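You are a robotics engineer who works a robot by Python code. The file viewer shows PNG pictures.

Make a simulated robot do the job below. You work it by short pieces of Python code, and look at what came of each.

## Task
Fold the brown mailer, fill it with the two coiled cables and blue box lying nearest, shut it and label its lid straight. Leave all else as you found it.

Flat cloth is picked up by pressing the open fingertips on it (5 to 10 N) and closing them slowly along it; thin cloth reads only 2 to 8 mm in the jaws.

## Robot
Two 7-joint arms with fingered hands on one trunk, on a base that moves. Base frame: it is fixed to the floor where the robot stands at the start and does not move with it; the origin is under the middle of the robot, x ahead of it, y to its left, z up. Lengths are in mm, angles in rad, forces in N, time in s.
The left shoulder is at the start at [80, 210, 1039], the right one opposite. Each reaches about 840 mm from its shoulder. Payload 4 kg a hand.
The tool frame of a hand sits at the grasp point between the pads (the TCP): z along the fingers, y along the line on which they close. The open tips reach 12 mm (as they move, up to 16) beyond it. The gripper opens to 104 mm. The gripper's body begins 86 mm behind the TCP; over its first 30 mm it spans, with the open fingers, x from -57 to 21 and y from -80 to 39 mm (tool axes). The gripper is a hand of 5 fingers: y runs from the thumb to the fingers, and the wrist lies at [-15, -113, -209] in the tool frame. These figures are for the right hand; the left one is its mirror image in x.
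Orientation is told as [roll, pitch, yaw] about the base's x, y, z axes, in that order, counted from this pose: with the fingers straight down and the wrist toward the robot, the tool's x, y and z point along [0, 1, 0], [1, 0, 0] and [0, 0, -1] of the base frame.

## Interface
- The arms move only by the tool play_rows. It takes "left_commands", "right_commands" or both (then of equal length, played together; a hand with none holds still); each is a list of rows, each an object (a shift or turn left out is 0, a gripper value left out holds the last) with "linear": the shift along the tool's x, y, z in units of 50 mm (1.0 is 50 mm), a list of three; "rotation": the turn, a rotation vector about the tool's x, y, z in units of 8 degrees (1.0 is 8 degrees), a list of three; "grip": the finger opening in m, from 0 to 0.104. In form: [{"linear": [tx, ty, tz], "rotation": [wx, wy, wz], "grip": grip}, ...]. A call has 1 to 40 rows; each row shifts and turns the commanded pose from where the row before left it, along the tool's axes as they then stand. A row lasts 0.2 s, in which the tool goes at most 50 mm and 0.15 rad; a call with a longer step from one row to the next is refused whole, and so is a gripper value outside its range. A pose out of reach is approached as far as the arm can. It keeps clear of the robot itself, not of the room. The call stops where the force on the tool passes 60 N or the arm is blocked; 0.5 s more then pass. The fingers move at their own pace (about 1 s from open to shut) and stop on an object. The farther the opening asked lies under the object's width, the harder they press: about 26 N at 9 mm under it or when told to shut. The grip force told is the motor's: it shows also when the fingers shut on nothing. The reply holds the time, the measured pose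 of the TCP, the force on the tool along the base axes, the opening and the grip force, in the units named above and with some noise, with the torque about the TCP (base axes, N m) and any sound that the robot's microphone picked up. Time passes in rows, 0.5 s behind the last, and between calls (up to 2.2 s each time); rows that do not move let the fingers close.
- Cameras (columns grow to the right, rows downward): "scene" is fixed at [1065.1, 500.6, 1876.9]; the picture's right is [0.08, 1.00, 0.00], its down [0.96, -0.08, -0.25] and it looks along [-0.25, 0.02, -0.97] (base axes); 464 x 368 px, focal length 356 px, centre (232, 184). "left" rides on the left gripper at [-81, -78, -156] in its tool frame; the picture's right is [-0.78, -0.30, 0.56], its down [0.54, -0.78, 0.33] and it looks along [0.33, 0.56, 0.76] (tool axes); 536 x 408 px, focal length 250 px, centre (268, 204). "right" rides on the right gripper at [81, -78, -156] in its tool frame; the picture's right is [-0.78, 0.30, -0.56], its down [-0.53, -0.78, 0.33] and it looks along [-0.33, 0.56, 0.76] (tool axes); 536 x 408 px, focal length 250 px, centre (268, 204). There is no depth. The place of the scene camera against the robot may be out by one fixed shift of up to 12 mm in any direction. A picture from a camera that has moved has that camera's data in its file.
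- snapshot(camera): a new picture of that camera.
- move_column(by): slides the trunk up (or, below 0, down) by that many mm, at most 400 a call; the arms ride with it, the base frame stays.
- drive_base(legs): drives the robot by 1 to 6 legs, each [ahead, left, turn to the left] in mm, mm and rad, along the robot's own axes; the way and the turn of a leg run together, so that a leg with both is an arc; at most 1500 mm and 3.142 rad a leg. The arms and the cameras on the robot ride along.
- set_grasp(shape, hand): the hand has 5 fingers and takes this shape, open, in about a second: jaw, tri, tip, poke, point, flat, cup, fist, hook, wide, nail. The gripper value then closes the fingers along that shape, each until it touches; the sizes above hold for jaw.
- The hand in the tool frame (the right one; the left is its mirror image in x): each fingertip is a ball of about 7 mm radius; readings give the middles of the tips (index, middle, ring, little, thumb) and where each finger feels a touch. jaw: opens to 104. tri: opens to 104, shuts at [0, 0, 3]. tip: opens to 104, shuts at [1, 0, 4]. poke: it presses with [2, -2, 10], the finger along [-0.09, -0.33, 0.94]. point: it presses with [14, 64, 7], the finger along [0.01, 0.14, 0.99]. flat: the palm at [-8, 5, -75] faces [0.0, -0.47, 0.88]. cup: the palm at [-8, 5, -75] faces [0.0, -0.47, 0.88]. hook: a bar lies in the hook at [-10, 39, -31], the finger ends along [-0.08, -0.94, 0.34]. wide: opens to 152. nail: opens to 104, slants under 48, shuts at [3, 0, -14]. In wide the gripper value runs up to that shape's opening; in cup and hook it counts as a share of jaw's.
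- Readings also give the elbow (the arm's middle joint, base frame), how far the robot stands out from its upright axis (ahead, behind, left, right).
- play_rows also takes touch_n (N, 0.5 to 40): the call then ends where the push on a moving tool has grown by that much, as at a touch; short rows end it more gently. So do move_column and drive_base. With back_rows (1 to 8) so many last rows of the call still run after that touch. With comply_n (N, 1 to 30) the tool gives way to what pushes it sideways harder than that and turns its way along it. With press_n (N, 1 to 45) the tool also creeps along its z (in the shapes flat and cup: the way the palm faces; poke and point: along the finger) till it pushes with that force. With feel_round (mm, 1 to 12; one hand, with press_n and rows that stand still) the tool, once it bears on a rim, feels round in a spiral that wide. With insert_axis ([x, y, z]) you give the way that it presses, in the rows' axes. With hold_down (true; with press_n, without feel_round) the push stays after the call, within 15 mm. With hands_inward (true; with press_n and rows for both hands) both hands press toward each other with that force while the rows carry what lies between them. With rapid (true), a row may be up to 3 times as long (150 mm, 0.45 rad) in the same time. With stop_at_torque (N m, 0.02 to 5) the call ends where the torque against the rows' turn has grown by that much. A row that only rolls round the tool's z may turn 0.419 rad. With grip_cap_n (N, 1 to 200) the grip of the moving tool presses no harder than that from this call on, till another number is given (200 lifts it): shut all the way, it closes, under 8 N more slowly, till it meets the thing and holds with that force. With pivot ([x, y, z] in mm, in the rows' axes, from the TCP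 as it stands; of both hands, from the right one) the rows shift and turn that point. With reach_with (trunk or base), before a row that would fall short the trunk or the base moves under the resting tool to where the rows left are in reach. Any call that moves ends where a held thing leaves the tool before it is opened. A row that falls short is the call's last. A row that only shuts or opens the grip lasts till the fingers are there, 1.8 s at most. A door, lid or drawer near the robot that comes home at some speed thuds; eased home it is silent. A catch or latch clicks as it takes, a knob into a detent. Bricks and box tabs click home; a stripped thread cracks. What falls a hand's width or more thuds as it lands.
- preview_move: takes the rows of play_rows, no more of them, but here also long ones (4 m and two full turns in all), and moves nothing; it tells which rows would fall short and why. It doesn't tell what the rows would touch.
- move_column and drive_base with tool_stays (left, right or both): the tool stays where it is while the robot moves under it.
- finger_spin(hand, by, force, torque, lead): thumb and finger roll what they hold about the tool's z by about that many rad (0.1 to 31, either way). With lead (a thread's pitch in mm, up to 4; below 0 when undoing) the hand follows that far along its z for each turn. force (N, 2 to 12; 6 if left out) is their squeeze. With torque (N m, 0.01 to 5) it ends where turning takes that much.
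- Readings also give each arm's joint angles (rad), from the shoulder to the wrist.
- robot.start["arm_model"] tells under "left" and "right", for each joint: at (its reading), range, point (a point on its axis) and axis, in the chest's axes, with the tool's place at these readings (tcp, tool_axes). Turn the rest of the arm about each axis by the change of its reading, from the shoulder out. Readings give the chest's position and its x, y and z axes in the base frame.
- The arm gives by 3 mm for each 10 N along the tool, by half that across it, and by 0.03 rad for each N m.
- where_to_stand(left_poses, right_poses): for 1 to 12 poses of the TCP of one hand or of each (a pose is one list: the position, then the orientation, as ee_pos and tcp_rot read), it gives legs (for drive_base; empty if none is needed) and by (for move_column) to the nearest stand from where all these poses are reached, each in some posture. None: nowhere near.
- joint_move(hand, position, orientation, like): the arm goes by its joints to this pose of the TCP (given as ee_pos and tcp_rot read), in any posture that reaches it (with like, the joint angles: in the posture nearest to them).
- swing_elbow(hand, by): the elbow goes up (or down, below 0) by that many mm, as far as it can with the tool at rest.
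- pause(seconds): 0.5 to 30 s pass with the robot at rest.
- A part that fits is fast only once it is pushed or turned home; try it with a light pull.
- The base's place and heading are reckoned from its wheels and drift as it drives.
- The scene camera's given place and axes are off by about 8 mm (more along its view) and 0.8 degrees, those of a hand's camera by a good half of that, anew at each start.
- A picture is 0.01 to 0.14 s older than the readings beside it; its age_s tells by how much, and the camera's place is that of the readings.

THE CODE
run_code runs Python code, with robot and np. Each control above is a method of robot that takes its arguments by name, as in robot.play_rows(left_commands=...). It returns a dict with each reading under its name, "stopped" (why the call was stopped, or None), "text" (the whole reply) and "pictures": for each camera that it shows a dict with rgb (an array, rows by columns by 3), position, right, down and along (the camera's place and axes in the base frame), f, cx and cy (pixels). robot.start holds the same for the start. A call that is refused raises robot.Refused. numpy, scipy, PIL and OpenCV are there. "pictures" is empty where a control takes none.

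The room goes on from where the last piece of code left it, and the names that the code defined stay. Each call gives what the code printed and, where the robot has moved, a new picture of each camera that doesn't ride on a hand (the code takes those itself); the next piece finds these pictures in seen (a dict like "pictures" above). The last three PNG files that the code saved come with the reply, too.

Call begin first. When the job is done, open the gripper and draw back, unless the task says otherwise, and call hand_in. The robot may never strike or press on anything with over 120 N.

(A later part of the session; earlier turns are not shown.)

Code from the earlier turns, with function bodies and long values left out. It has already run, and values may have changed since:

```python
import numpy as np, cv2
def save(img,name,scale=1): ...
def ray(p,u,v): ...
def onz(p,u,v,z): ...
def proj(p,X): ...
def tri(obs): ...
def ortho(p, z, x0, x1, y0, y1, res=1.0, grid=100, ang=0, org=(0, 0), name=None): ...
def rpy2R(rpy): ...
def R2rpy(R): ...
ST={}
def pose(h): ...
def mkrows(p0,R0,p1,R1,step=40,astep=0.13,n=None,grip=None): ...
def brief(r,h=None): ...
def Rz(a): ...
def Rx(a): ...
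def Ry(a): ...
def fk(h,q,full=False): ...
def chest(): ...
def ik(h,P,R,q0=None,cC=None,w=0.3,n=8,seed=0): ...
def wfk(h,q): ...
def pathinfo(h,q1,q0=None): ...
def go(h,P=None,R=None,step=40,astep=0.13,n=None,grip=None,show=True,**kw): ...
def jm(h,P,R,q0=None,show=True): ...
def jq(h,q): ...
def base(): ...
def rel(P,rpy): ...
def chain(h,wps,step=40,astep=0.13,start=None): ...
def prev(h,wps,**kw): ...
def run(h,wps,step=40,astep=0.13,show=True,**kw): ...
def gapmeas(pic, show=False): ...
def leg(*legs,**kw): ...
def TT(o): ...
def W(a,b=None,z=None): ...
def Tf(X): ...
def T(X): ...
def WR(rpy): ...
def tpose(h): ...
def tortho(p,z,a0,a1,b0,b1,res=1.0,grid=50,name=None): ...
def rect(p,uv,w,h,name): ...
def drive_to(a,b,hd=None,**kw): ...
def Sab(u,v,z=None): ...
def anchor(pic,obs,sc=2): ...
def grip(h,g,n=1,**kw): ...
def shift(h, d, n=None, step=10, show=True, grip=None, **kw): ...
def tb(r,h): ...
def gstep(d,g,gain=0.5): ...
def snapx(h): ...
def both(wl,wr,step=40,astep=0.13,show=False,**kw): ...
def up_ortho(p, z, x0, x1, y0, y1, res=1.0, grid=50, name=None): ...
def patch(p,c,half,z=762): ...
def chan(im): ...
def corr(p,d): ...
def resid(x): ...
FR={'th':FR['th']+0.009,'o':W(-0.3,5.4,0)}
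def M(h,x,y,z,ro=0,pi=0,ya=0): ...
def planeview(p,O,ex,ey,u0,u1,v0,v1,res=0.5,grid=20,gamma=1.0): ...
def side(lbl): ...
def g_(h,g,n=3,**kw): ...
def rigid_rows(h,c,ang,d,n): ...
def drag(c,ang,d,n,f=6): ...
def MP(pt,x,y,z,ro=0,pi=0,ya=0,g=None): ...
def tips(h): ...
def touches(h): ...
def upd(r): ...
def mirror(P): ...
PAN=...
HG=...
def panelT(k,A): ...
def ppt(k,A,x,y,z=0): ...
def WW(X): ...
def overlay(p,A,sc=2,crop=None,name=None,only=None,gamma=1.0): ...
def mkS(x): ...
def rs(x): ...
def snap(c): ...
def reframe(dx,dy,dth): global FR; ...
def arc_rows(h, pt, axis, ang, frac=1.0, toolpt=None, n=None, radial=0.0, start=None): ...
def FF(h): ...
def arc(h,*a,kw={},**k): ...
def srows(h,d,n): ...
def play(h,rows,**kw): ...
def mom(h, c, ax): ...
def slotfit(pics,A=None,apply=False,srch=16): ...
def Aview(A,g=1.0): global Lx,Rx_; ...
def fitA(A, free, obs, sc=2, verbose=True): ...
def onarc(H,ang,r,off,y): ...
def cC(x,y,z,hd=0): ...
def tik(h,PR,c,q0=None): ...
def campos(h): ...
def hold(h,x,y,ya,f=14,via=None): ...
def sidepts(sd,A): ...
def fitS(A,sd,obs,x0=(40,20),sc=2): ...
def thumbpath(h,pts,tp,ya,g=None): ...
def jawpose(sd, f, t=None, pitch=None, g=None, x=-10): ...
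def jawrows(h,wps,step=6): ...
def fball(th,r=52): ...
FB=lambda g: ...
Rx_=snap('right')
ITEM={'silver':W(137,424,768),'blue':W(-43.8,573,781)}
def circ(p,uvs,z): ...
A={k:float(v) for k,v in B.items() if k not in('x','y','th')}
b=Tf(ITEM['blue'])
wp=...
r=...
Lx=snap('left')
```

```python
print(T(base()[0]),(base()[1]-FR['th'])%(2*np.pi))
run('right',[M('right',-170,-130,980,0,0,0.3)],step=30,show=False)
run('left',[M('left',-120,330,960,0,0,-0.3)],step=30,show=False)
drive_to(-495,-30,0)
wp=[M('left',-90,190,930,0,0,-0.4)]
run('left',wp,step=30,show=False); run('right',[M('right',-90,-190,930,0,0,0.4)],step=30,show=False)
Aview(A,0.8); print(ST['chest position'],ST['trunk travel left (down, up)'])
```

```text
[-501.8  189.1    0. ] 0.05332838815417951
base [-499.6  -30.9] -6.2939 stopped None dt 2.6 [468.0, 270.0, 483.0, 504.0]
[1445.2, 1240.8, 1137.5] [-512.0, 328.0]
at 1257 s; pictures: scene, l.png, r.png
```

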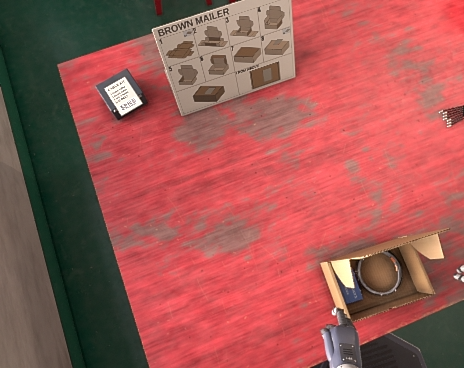

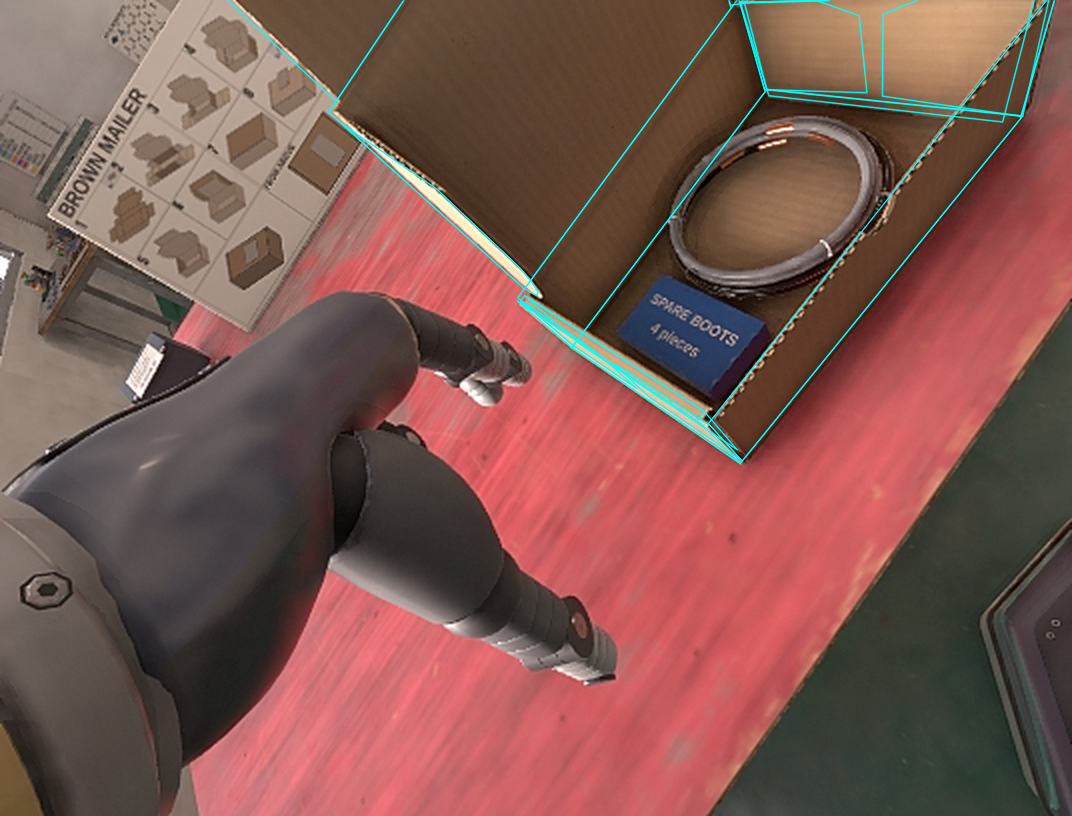

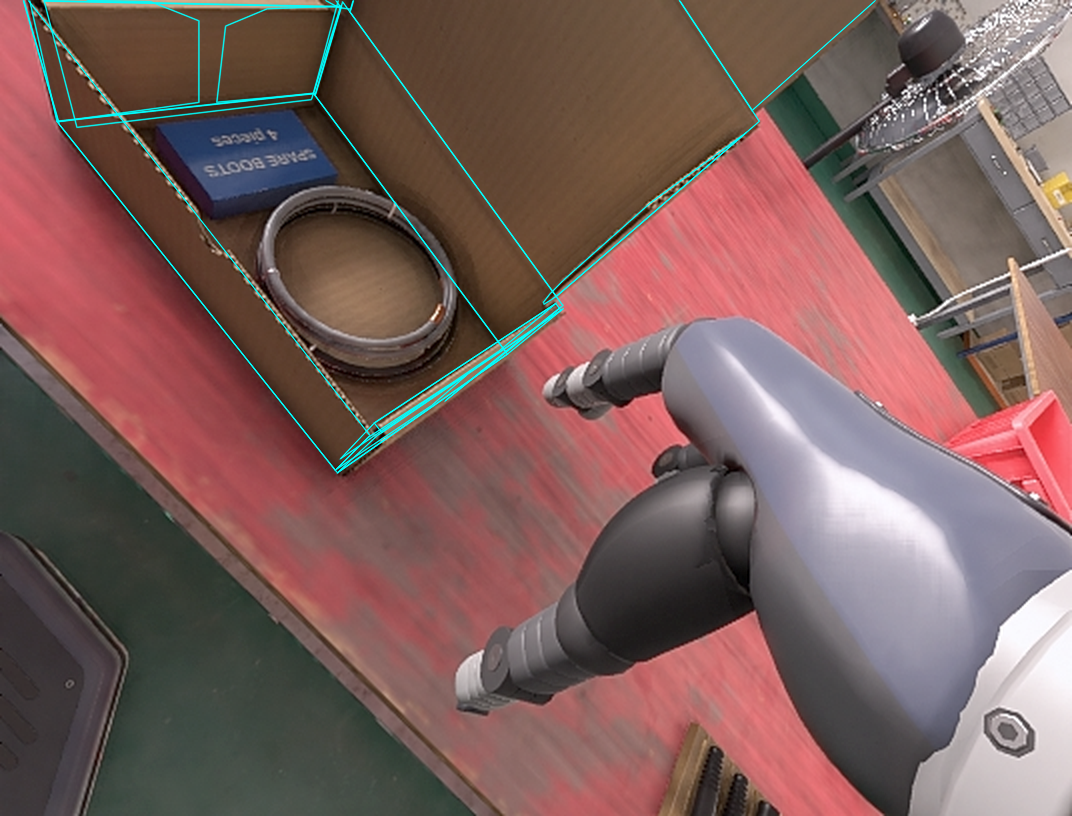

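```python
reframe(0,-2.5,0)
run('right',[M('right',-20,-260,900,1.0,0,0.15)],step=30,show=False)
upd(robot.move_column(by=90))
g_('left',0.04)
P=ppt('tuck',A,381,0); print(P)
wp=[M('left',-60,100,1110,0,-0.3,-0.1),M('left',P[0]-3,0,1110,0,-0.25,0)]
if prev('left',wp+[M('left',P[0],0,P[2]+4,0,-0.25,0),M('left',30,0,1050,0,-0.5,0),M('left',20,0,1020,0,-1.0,0),M('left',25,0,990,0,-1.35,0)]): run('left',wp,step=30)
Aview(A,0.8); print(tpose('right'))
```

```text
[  85.43613211    0.         1057.97615509]
20 every row is in reach
left pos [927.3, 979.8, 1107.9] rot [0.003, -0.25, -2.727] F [-0.5, -0.8, -0.2] w 39.3 gf 0.1
   q [0.278, 1.312, -1.1, 1.66, 0.48, -1.649, 1.014] elbow [-142.5  275.2 1143.3]
(array([ -18.40846148, -262.64171222,  991.1       ]), array([ 1.004     , -0.002     ,  0.15032839]))
at 1268 s; pictures: scene, l.png, r.png
```

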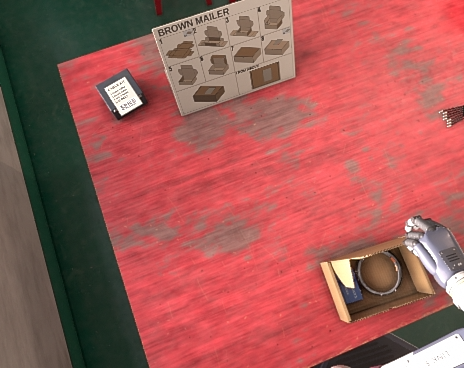

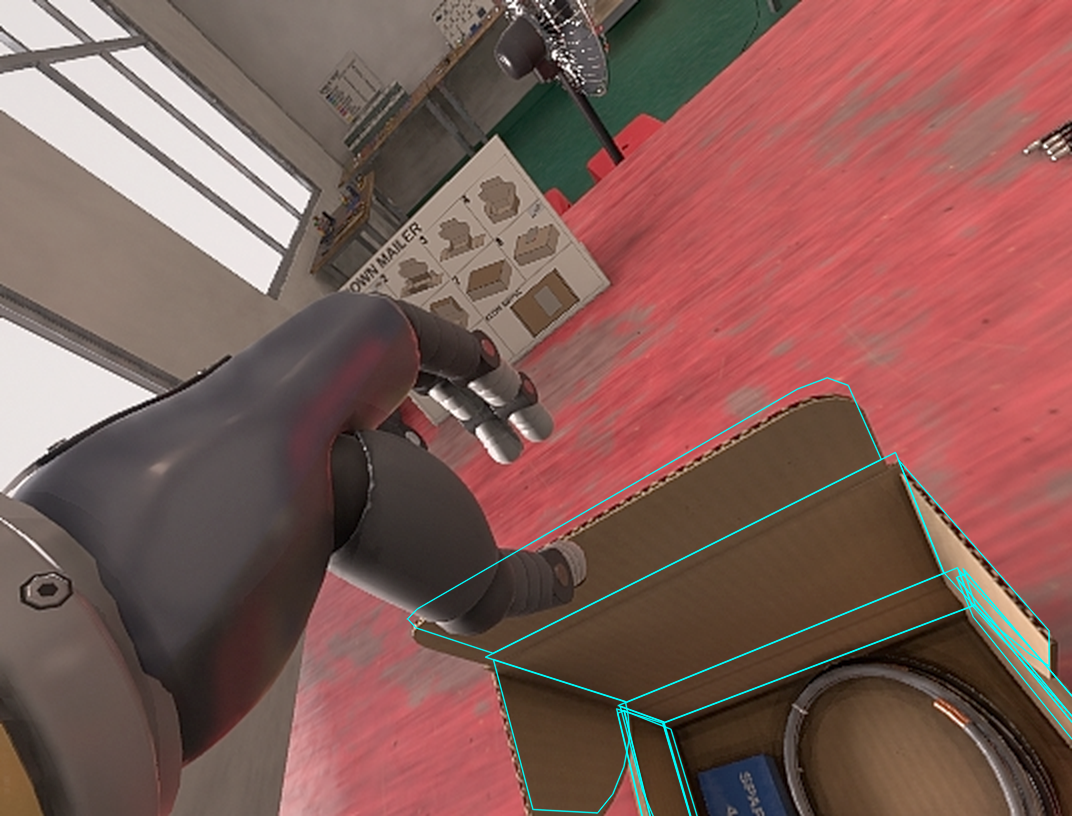

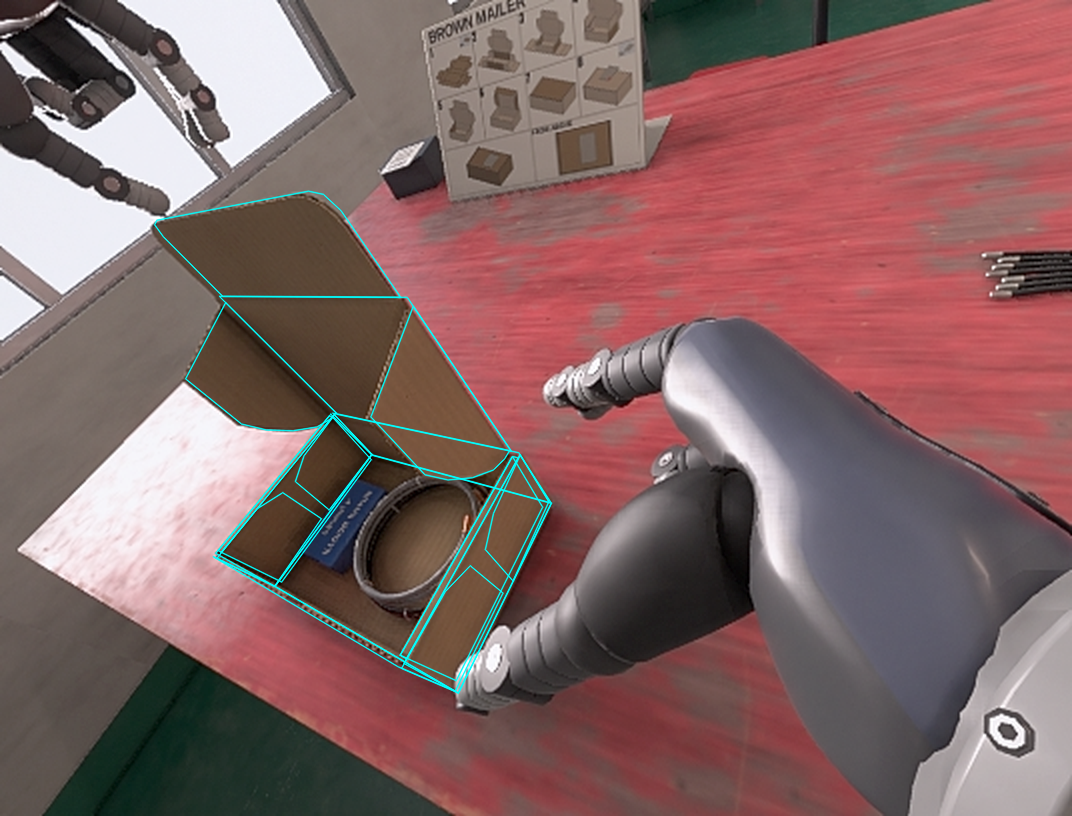

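```python
run('left',[M('left',81.5,0,1058,0,-0.25,0)],step=10,touch_n=2.5)
r=play('left',[{'grip':0.0}]*4,grip_cap_n=20)
Hl=np.array([86.8,840.]); dd=lambda a:np.array([-np.sin(np.radians(a)),np.cos(np.radians(a))])
tc=np.mean([q for q in touches('left') if q is not None],0); rc=tc[2]-1003; print(tc,rc)
def tpose_(lam,tau,pi,rr=None):
    c=Hl+163*dd(lam)+(rr or rc)*dd(lam+tau); return MP([0,0,3],c[0],0,c[1],0,pi,0)
wp=[tpose_(5,3,-0.32),tpose_(10,8,-0.42),tpose_(12,25,-0.62,rc-1),tpose_(12,45,-0.85,rc-1)]
r=play('left',chain('left',wp,5,0.06)+[{}]*2,touch_n=14)
A.update(lid=13.3,tuck=45); Aview(A,0.8)
```

```text
left pos [931.1, 979.6, 1058.5] rot [0.003, -0.25, -2.727] F [-0.7, -0.2, 0.6] w 39.3 gf 0.1
   q [0.314, 1.192, -1.18, 1.684, 0.38, -1.574, 1.044] elbow [-156.   278.5 1109.4]
left T [  80.5    1.5 1056.8] [ 0.001 -0.248 -0.002] F [-0.5  0.3 -0.2] w 0.1 gf 20.5 touch [[-12.2, -1.9, 2.4], [9.6, -1.8, 1.2], None, None, [-0.9, -5.5, 4.0]]
    tips [[83.5, -10.9, 1053.2], [71.7, 0.5, 1051.5]] touches [[79.3, -10.7, 1054.0], [79.1, 11.1, 1055.2], None, None, [76.2, 0.6, 1051.6]] other F [-0.7  0.5 -0.5]
[7.82000000e+01 3.33333333e-01 1.05360000e+03] 50.59999999999991
left T [  10.6   -1.1 1043.9] [-0.012 -0.772  0.007] F [0.4 0.6 2.9] w 0.1 gf 20.5 touch [[-7.1, -0.9, 3.1], [10.1, -1.6, 2.9], None, None, [0.3, -3.6, 3.7]]
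  STOPPED stopped in row 18 (left hand): the force on the tool changed by as much as was asked; the commanded pose now lies on the row's line, as far along as the tool got
    tips [[15.5, -8.6, 1042.7], [5.5, -0.3, 1036.0]] touches [[12.1, -8.3, 1041.1], [11.5, 8.9, 1040.6], None, None, [10.6, -0.9, 1038.7]] other F [0.5 0.1 0. ]
at 1280 s; pictures: scene, l.png, r.png
```

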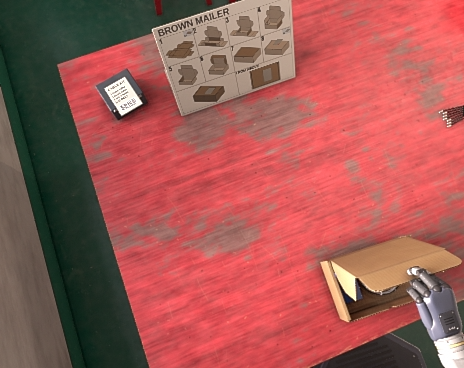

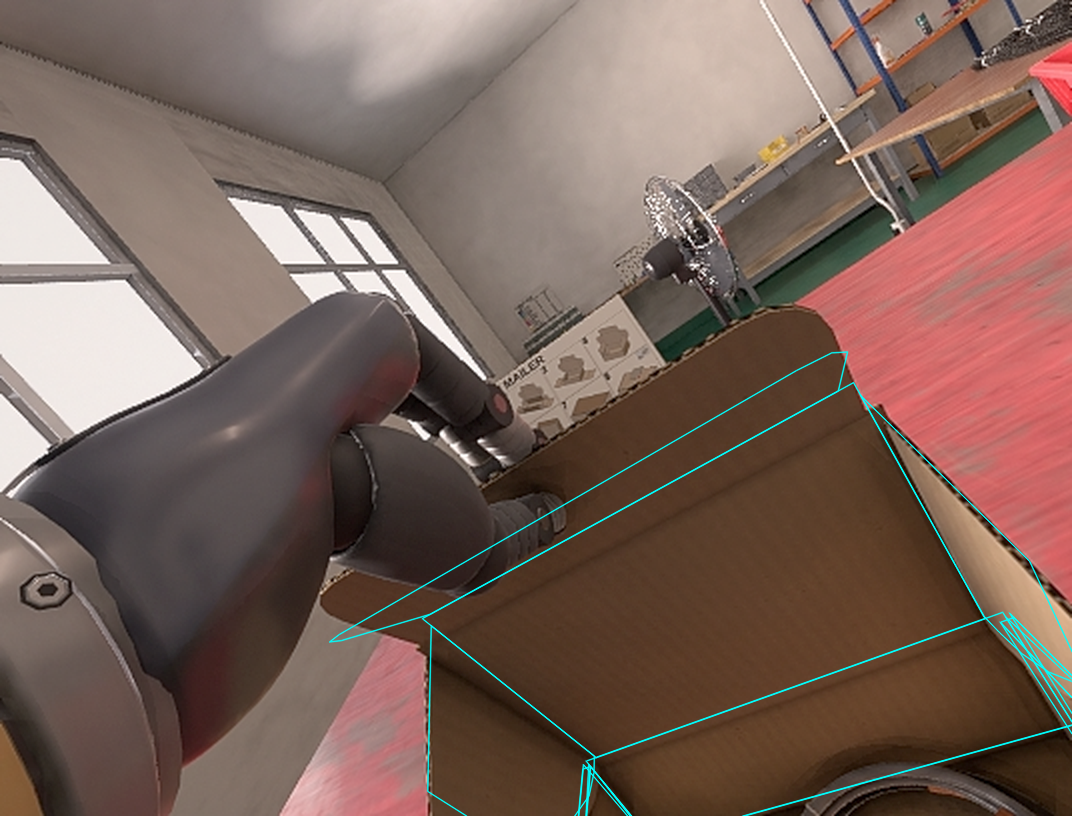

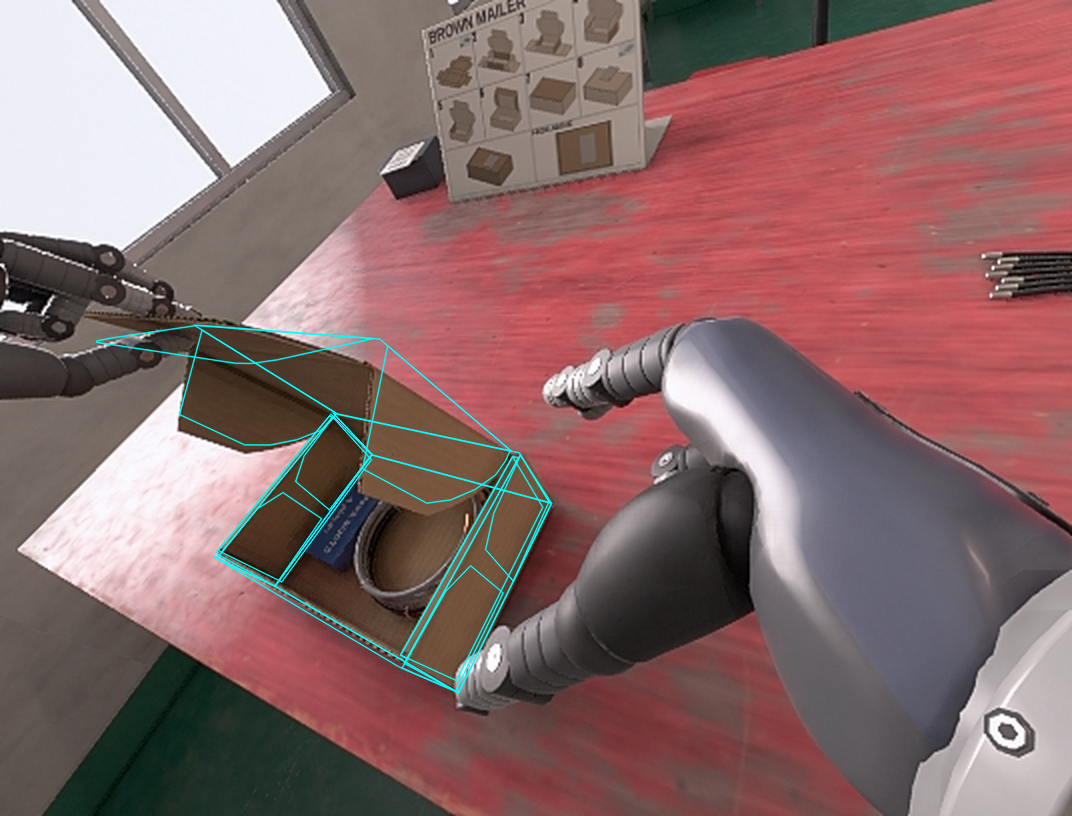

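```python
import inspect
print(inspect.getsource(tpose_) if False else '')
try:
    print(brief())
except Exception as e: print('brief',e)
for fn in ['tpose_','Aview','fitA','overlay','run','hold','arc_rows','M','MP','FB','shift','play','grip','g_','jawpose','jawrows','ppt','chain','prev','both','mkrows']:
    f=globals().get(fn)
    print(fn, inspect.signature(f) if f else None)
print(A, Hl, dd, rc)
print(HG)
print(PAN.keys() if hasattr(PAN,'keys') else PAN)
Aview(A)
```

```text
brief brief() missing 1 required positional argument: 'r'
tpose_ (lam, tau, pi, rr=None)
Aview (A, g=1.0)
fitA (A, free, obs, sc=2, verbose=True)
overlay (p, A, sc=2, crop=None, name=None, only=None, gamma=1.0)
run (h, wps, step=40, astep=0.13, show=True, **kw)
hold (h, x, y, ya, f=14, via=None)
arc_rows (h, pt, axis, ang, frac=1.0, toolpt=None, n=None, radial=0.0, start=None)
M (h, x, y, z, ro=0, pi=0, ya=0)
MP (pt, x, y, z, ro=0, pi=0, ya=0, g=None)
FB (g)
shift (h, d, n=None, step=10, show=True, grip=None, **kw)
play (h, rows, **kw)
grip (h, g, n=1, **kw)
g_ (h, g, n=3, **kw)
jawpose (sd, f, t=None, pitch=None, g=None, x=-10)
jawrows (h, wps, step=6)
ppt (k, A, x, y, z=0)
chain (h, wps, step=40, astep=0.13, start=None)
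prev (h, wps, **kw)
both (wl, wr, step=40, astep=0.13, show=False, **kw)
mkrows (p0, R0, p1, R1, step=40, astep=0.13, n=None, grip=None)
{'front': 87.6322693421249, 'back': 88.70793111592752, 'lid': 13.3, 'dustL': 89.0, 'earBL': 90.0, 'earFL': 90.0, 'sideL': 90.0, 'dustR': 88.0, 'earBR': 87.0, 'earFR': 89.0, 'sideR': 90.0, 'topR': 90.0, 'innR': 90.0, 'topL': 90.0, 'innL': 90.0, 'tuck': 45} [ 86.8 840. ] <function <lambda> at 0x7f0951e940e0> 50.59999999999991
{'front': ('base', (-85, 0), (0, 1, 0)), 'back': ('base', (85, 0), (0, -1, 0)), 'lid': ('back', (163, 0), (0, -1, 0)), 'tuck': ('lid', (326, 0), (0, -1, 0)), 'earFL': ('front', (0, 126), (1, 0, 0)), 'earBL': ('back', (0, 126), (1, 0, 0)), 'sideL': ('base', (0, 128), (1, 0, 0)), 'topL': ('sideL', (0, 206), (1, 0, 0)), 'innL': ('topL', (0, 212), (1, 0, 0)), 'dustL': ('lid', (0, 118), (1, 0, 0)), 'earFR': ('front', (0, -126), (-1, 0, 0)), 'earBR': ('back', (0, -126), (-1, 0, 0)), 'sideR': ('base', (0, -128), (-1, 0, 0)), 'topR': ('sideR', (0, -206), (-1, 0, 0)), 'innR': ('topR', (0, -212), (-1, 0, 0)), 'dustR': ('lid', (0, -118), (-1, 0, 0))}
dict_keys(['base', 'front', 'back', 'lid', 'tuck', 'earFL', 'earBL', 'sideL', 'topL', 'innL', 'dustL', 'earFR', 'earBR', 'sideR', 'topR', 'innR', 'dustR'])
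at 1282 s; pictures: l.png, r.png
```

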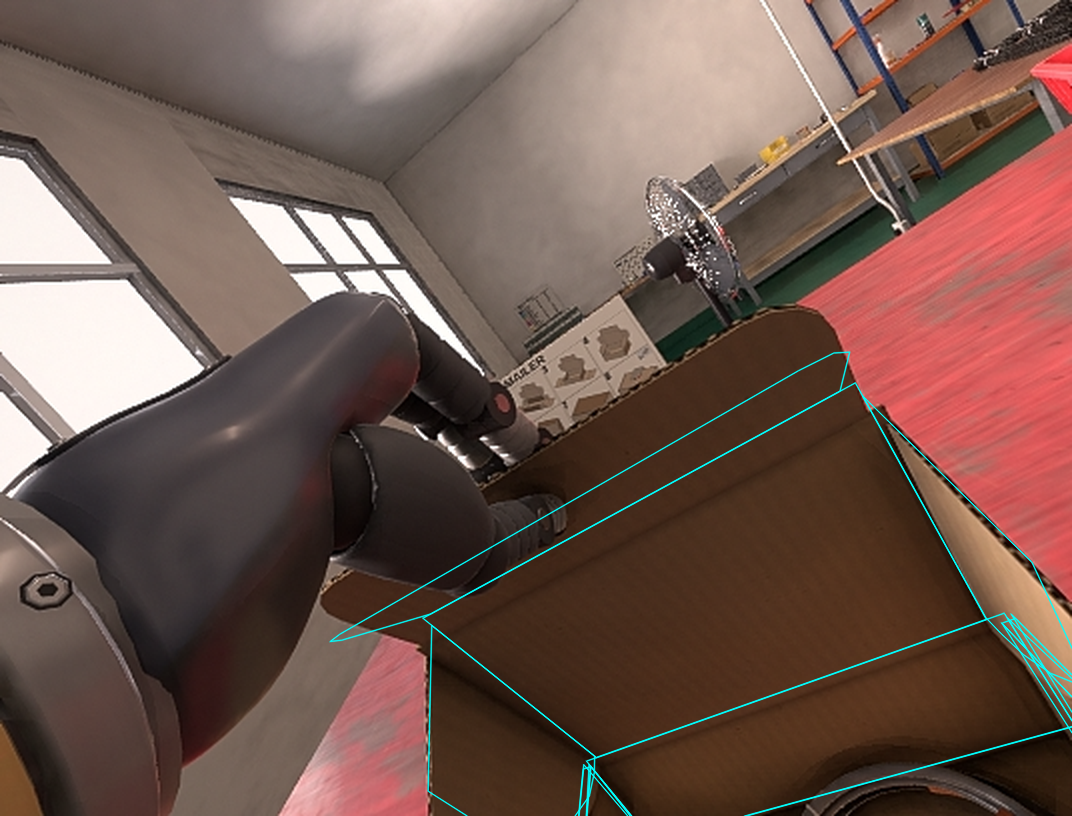

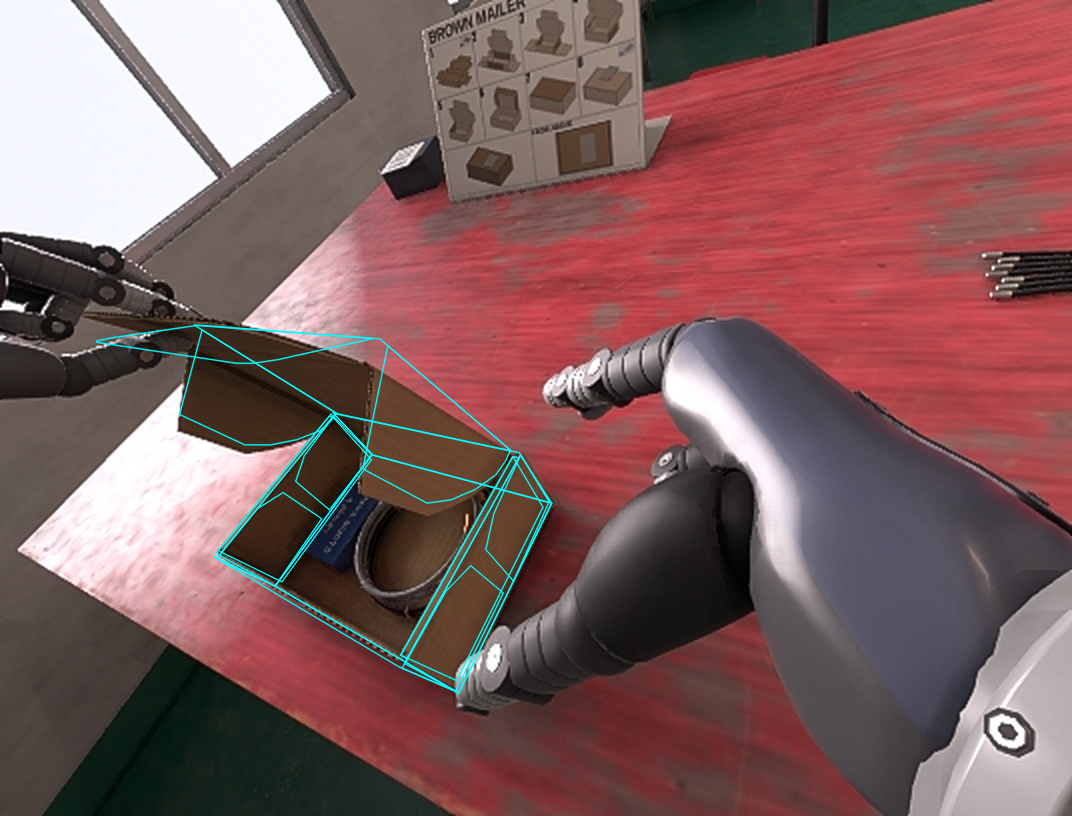

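```python
A['lid']=18;A['tuck']=18
overlay(Lx,A,name='l.png',gamma=0.7); overlay(Rx_,A,sc=4,crop=(30,300,130,380),name='r.png',gamma=0.7)
for k,xy in [('lid',(326,0)),('tuck',(396,0)),('tuck',(376.6,0))]:
    print(k,xy,ppt(k,A,*xy).round(1))
print(tips('left'))
print(pose('left'))
for lam,tau,pi in [(13.3,45,-0.77),(12,45,-0.85),(10,65,-1.08),(8,85,-1.28),(6,100,-1.42)]:
    print(lam,tau,np.round(tpose_(lam,tau,pi)[0],1))
```

```text
lid (326, 0) [ 39.9   0.  996.1]
tuck (396, 0) [   0.     0.  1053.6]
tuck (376.6, 0) [  11.1    0.  1037.7]
[[ 1.54601165e+01 -8.55854452e+00  1.04269651e+03]
 [ 1.65476446e+01  9.14502632e+00  1.04316646e+03]
 [-3.68824963e+01  2.39748147e+01  1.08660973e+03]
 [-4.26689039e+01  3.65254448e+01  1.09174190e+03]
 [ 5.47940200e+00 -3.05663030e-01  1.03597004e+03]]
(array([ 993.9, 1008.7, 1043.9]), array([[ 0.40337781, -0.65318984, -0.6408037 ],
       [-0.91499312, -0.29451586, -0.275768  ],
       [-0.008598  ,  0.69756967, -0.71646538]]))
13.3 45 [1000.3 1010.3 1027.4]
12 45 [ 996.5 1008.6 1029. ]
10 65 [ 997.7 1009.1 1015. ]
8 85 [ 994.3 1007.6  999.6]
6 100 [ 987.5 1004.6  988.6]
at 1282 s; pictures: l.png, r.png
```

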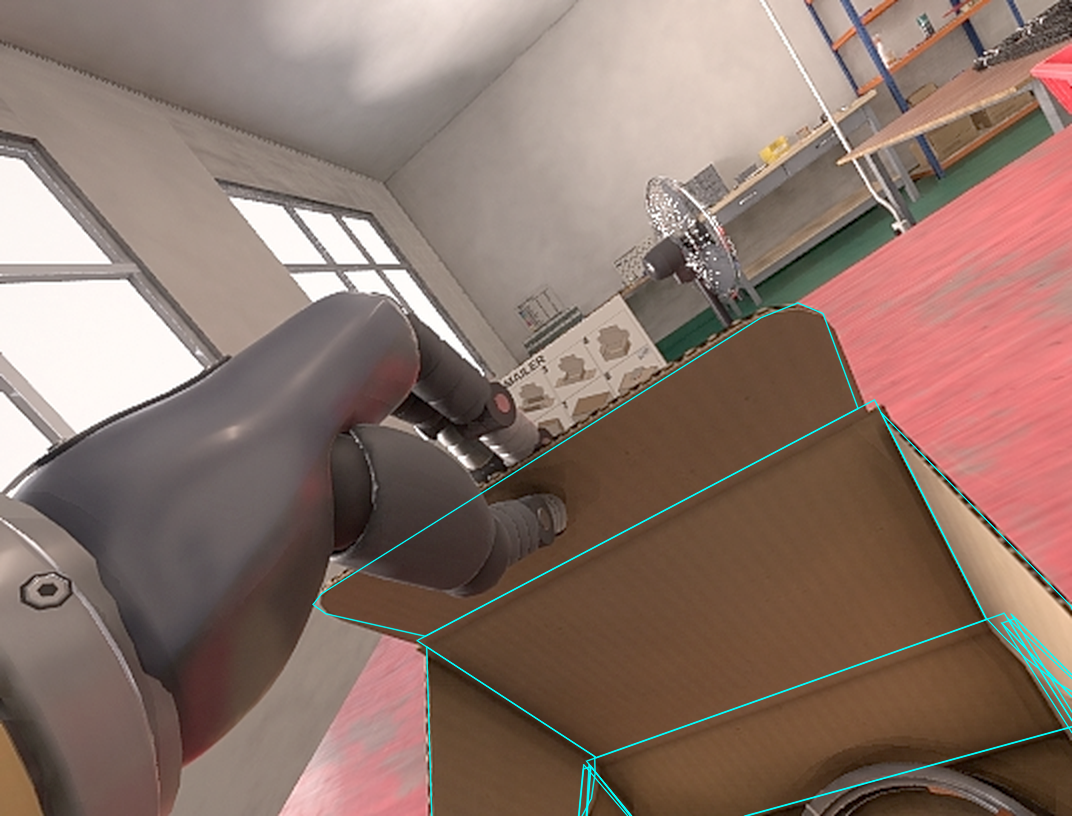

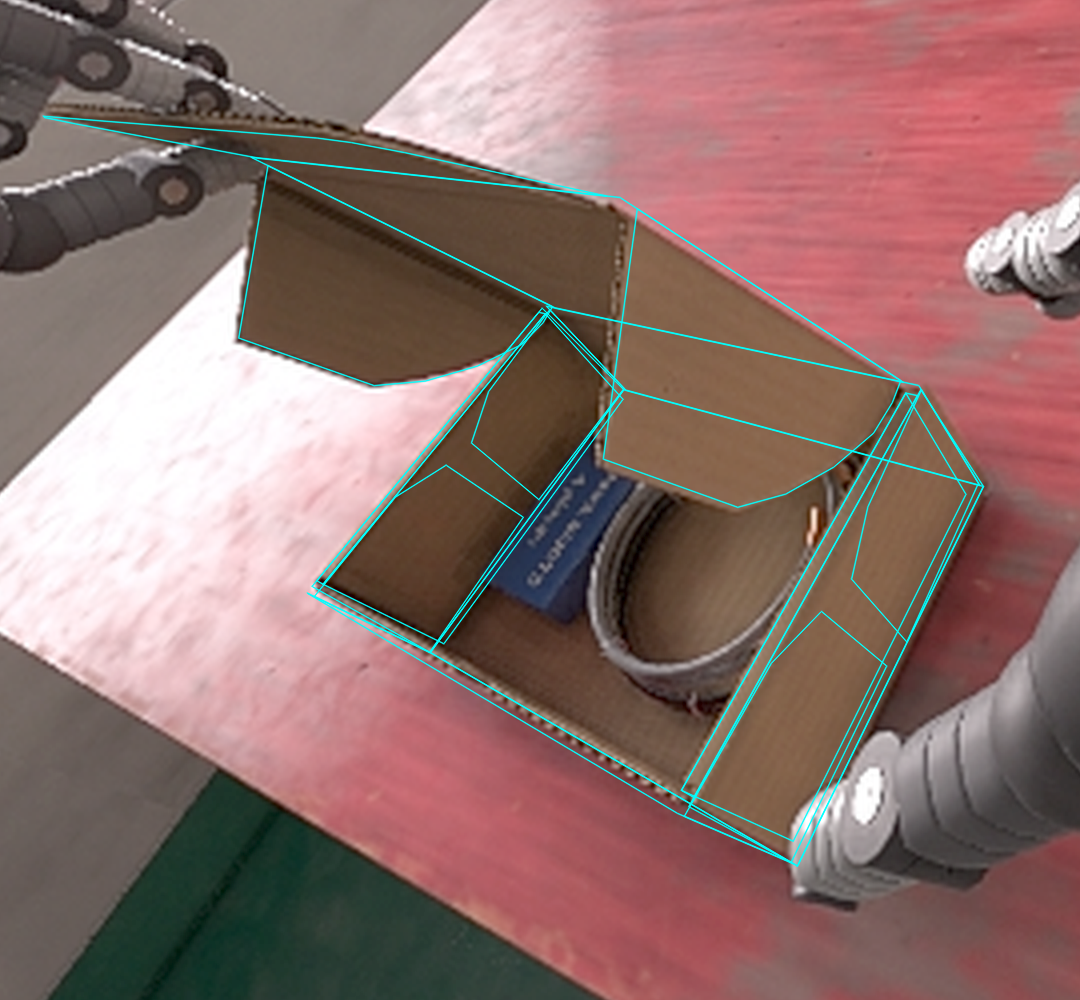

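```python
rc=52.0
wps=[tpose_(17,28,-0.80,rc),tpose_(15,40,-0.9,rc),tpose_(13,52,-1.0,rc),tpose_(11,65,-1.1,rc)]
r=run('left',wps,step=4,astep=0.04,touch_n=20)
print(tips('left').round(1))
A['lid']=11;A['tuck']=65
Aview(A,0.7)
```

```text
left pos [999.9, 1011.3, 1011.0] rot [-0.004, -1.093, -2.727] F [0.7, 0.7, 1.5] w 0.1 gf 19.6
left_touch [[-7.9, -2.1, 2.4], [8.9, -0.8, 3.0], None, None, [-1.4, -5.0, 3.3]]
   q [0.525, 0.899, -2.065, 1.862, -0.96, -1.621, 1.744] elbow [-214.7  311.9 1048.1]
[[   8.9  -10.2 1010.9]
 [   8.8    7.2 1011.5]
 [ -54.4   24.  1036.7]
 [ -61.5   36.5 1039.8]
 [   1.7   -1.7 1001.7]]
at 1287 s; pictures: scene, l.png, r.png
```

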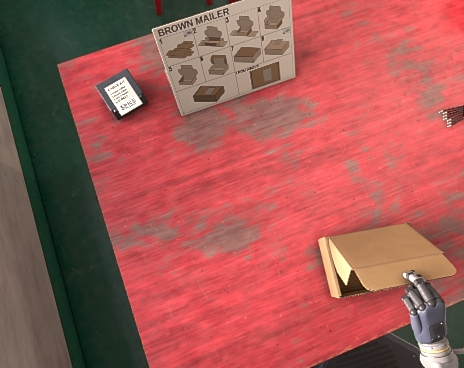

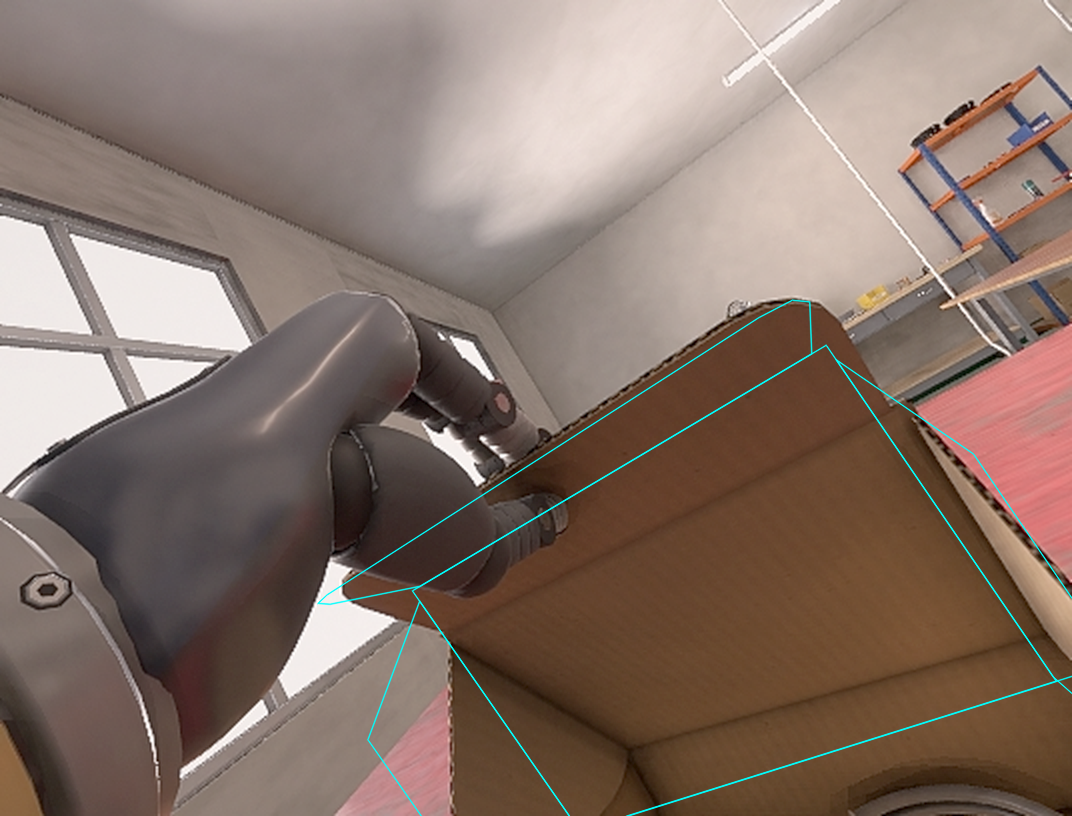

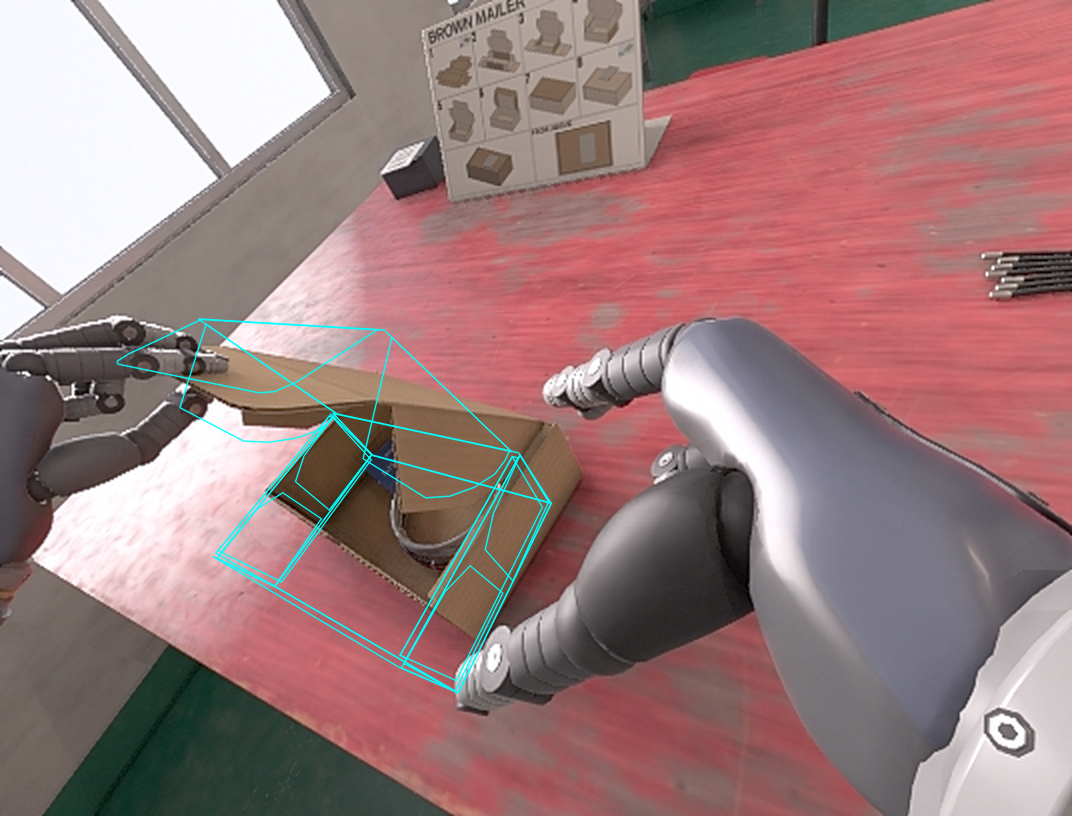

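```python
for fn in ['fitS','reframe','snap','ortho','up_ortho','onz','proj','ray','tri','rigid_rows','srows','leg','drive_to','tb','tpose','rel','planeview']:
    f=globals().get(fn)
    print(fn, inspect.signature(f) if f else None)
print(FR, base())
print({k:np.round(v,1).tolist() for k,v in PAN.items() if k in('front','lid','tuck','dustL','sideR','base')})
from PIL import Image
def crop(p,x0,x1,y0,y1,sc,name,gamma=0.7):
    im=Image.fromarray((255*(p['rgb']/255.)**gamma).astype(np.uint8)).crop((x0,y0,x1,y1))
    im=im.resize(((x1-x0)*sc,(y1-y0)*sc),Image.BICUBIC); im.save(name)
crop(Rx_,80,320,150,330,5,'r.png')
crop(Lx,150,536,130,408,3,'l.png')
```

```text
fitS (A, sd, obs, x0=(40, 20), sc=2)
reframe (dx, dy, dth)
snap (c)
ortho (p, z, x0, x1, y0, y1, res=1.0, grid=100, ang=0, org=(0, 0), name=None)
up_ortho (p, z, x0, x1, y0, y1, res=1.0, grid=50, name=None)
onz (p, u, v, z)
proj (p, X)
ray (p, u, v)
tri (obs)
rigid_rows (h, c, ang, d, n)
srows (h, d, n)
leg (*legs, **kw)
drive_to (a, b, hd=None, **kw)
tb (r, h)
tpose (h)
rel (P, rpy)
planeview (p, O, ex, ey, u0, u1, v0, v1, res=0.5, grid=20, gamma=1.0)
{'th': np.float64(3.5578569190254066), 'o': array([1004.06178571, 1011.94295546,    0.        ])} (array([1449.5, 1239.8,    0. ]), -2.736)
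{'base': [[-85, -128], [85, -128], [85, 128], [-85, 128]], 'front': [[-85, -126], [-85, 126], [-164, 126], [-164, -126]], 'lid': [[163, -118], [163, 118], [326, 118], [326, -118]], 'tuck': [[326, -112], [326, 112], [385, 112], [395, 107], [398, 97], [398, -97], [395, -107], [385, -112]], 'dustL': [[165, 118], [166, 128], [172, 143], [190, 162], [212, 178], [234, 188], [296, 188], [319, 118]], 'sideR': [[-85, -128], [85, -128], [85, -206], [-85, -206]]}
at 1287 s; pictures: r.png, l.png
```

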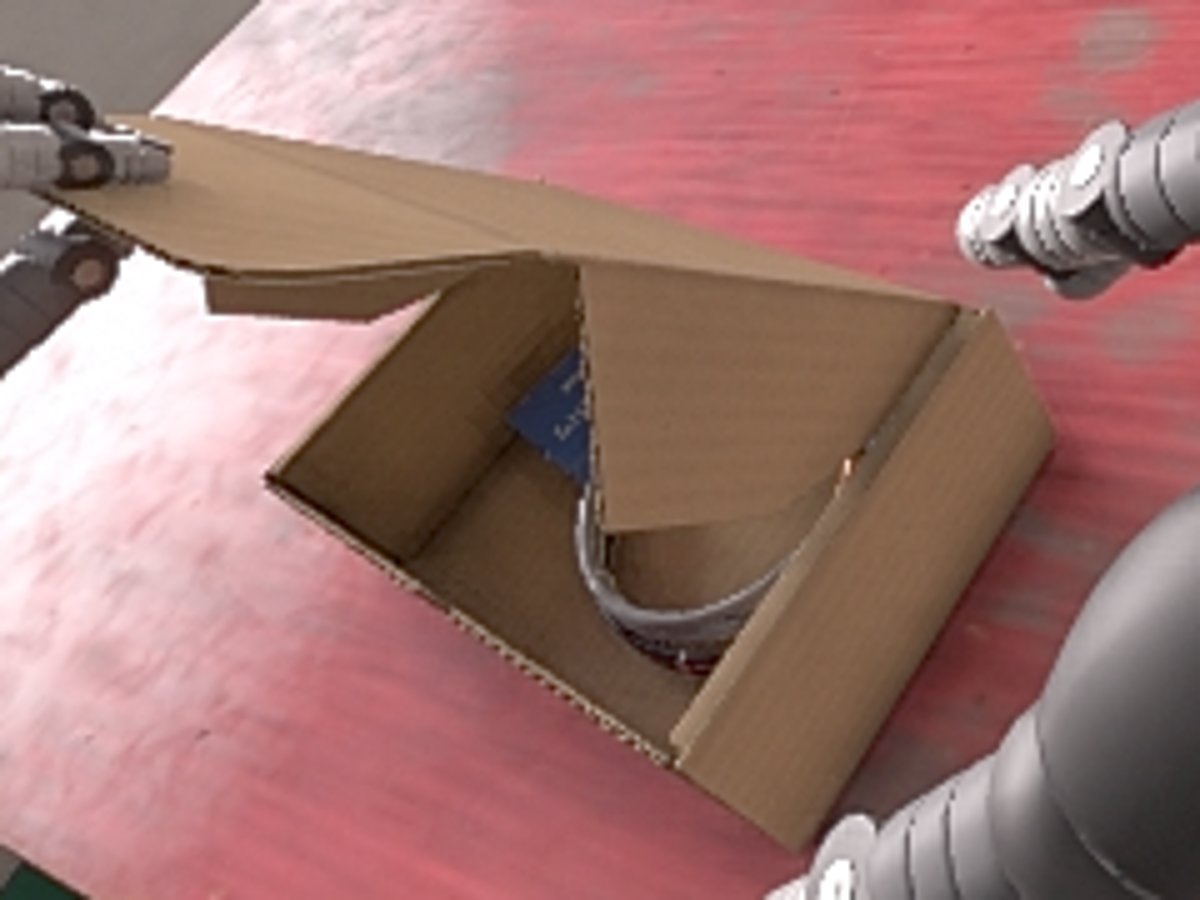

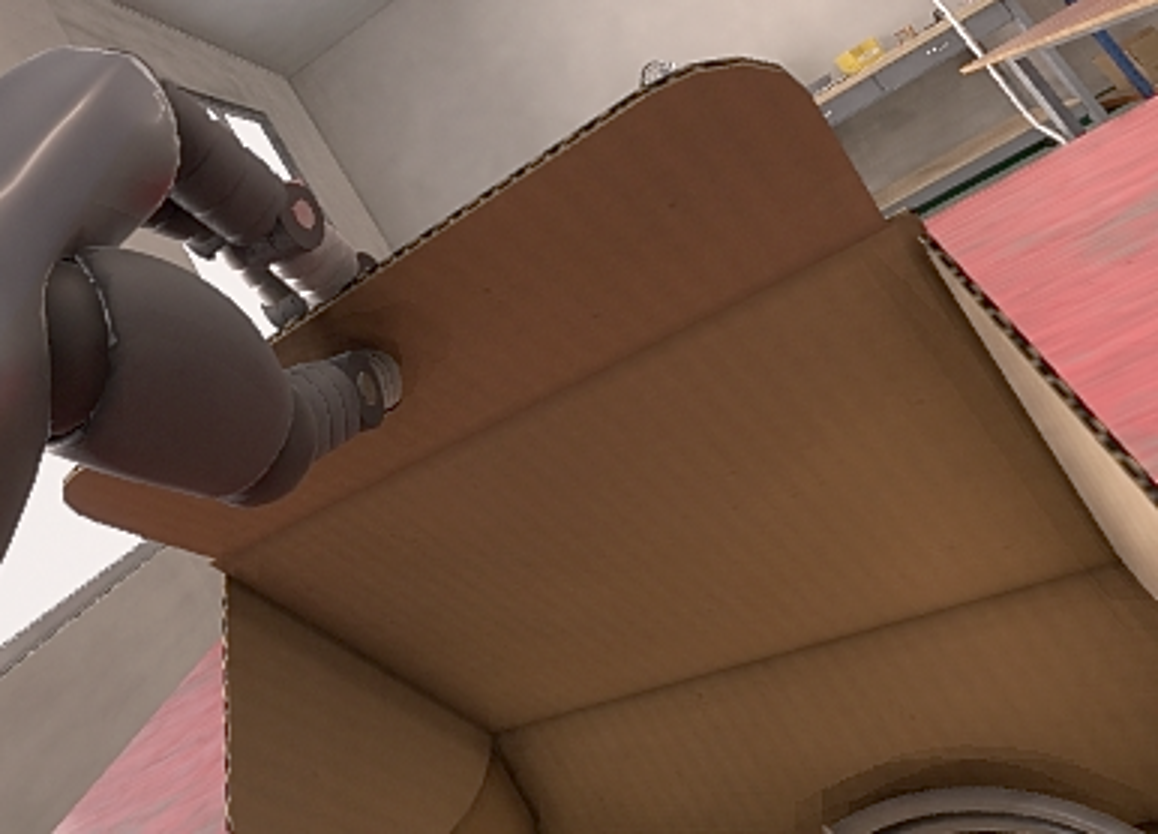

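```python
from scipy.optimize import least_squares
def fitbox(obs,free=(),verbose=True):
    # obs: (pic, point or (panel,(x,y)), (u,v) in native px)
    def model(z):
        B=dict(A)
        for i,k in enumerate(free): B[k]=z[3+i]
        c,s=np.cos(z[2]),np.sin(z[2]); out=[]
        for p,X,uv in obs:
            P=ppt(X[0],B,*X[1]) if isinstance(X[0],str) else np.array(X,float)
            Q=np.array([c*P[0]-s*P[1]+z[0],s*P[0]+c*P[1]+z[1],P[2]])
            out+=list(np.array(proj(p,Q)).ravel()[:2]-np.array(uv))
        return np.array(out)
    s=least_squares(model,[0,0,0]+[A[k] for k in free])
    if verbose: print(s.x.round(3),s.fun.round(1))
    return s.x
def cu(u,v,x0,y0,sc): return (x0+u/sc,y0+v/sc)
cR=lambda u,v:cu(u,v,80,150,5); cL=lambda u,v:cu(u,v,150,130,3)
obs=[(Rx_,(-87,127,841),cR(265,480)),(Rx_,(-87,-129,841),cR(675,770)),(Rx_,(-86,-130,761),cR(800,853)),(Rx_,(86,-130,761),cR(1055,435)),(Rx_,(86,-129,841),cR(988,311)),
(Rx_,('lid',(326,-118)),cR(545,252)),(Lx,('lid',(326,118)),cL(215,565)),(Lx,('lid',(326,-118)),cL(915,215)),(Lx,('lid',(163,119)),cL(497,735)),(Rx_,('tuck',(398,-97)),cR(225,272))]
z=fitbox(obs,['lid','tuck'])
```

```text
[953.692 996.839   3.445  37.374  12.324] [-1.6  1.  -0.3  0.3  0.3  1.6  0.9 -0.1  0.2 -1.6  5.  -0.  -0.1  0.1
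 -0.3  0.2 -2.4 -3.6 -3.8  0.2]
at 1287 s; pictures: none, as the robot has not moved
```

```python
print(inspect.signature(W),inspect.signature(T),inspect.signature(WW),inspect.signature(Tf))
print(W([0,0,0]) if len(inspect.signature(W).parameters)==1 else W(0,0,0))
def F2W(P):
    c,s=np.cos(FR['th']),np.sin(FR['th']); P=np.array(P,float)
    return np.array([c*P[0]-s*P[1],s*P[0]+c*P[1],P[2]])+FR['o']
def W2F(P):
    c,s=np.cos(FR['th']),np.sin(FR['th']); P=np.array(P,float)-FR['o']
    return np.array([c*P[0]+s*P[1],-s*P[0]+c*P[1],P[2]])
def fitbox(obs,free=(),verbose=True):
    def model(z):
        B=dict(A)
        for i,k in enumerate(free): B[k]=z[3+i]
        c,s=np.cos(z[2]),np.sin(z[2]); out=[]
        for p,X,uv in obs:
            P=ppt(X[0],B,*X[1]) if isinstance(X[0],str) else np.array(X,float)
            Q=np.array([c*P[0]-s*P[1]+z[0],s*P[0]+c*P[1]+z[1],P[2]])
            out+=list(np.array(proj(p,F2W(Q))).ravel()[:2]-np.array(uv))
        return np.array(out)
    s=least_squares(model,[0,0,0]+[A[k] for k in free])
    if verbose: print(s.x.round(3),s.fun.round(1))
    return s.x
z=fitbox(obs,['lid','tuck'])
```

```text
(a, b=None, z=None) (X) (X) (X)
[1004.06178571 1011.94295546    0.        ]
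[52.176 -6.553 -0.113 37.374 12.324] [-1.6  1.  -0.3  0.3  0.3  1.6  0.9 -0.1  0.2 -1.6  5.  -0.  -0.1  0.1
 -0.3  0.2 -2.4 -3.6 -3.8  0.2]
at 1287 s; pictures: none, as the robot has not moved
```

```python
reframe(z[0],z[1],z[2]); A['lid']=z[3];A['tuck']=z[4]
tp=tips('left'); mid=((tp[0]+tp[1])/2+tp[4])/2
Th=ppt('lid',A,326,0); Tt=ppt('tuck',A,398,0); u=(Tt-Th)/np.linalg.norm(Tt-Th)
print(tp.round(1),mid.round(1),'r',(mid-Th)@u,'perp',np.cross(u,mid-Th)[1]); print(tpose('left'))
print('hinge',ppt('lid',A,163,0), Hl)
print(W2F(tpose_(37.4,12.3,-1.09,50)[0]), W2F(pose('left')[0]))
b=base(); print(W2F(b[0]), b[1]-FR['th']+2*np.pi)
```

```text
[[-4.2600e+01 -8.5000e+00  1.0109e+03]
 [-4.4700e+01  8.8000e+00  1.0115e+03]
 [-1.0940e+02  1.8300e+01  1.0367e+03]
 [-1.1780e+02  3.0000e+01  1.0398e+03]
 [-5.0700e+01 -8.0000e-01  1.0017e+03]] [-4.7100e+01 -4.0000e-01  1.0065e+03] r 51.41516980662827 perp 0.8174138707446659
(array([-4.84177479e+01,  1.82305487e-02,  1.01100000e+03]), array([-0.004     , -1.093     ,  0.11091404]))
hinge [ 86.7588177    0.         839.98016774] [ 86.8 840. ]
[-5.29955591e+01 -1.19015908e-13  1.00321653e+03] [-4.84177479e+01  1.82305487e-02  1.01100000e+03]
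[-545.7742954   -83.58125888    0.        ] 0.10191403873068605
at 1287 s; pictures: none, as the robot has not moved
```

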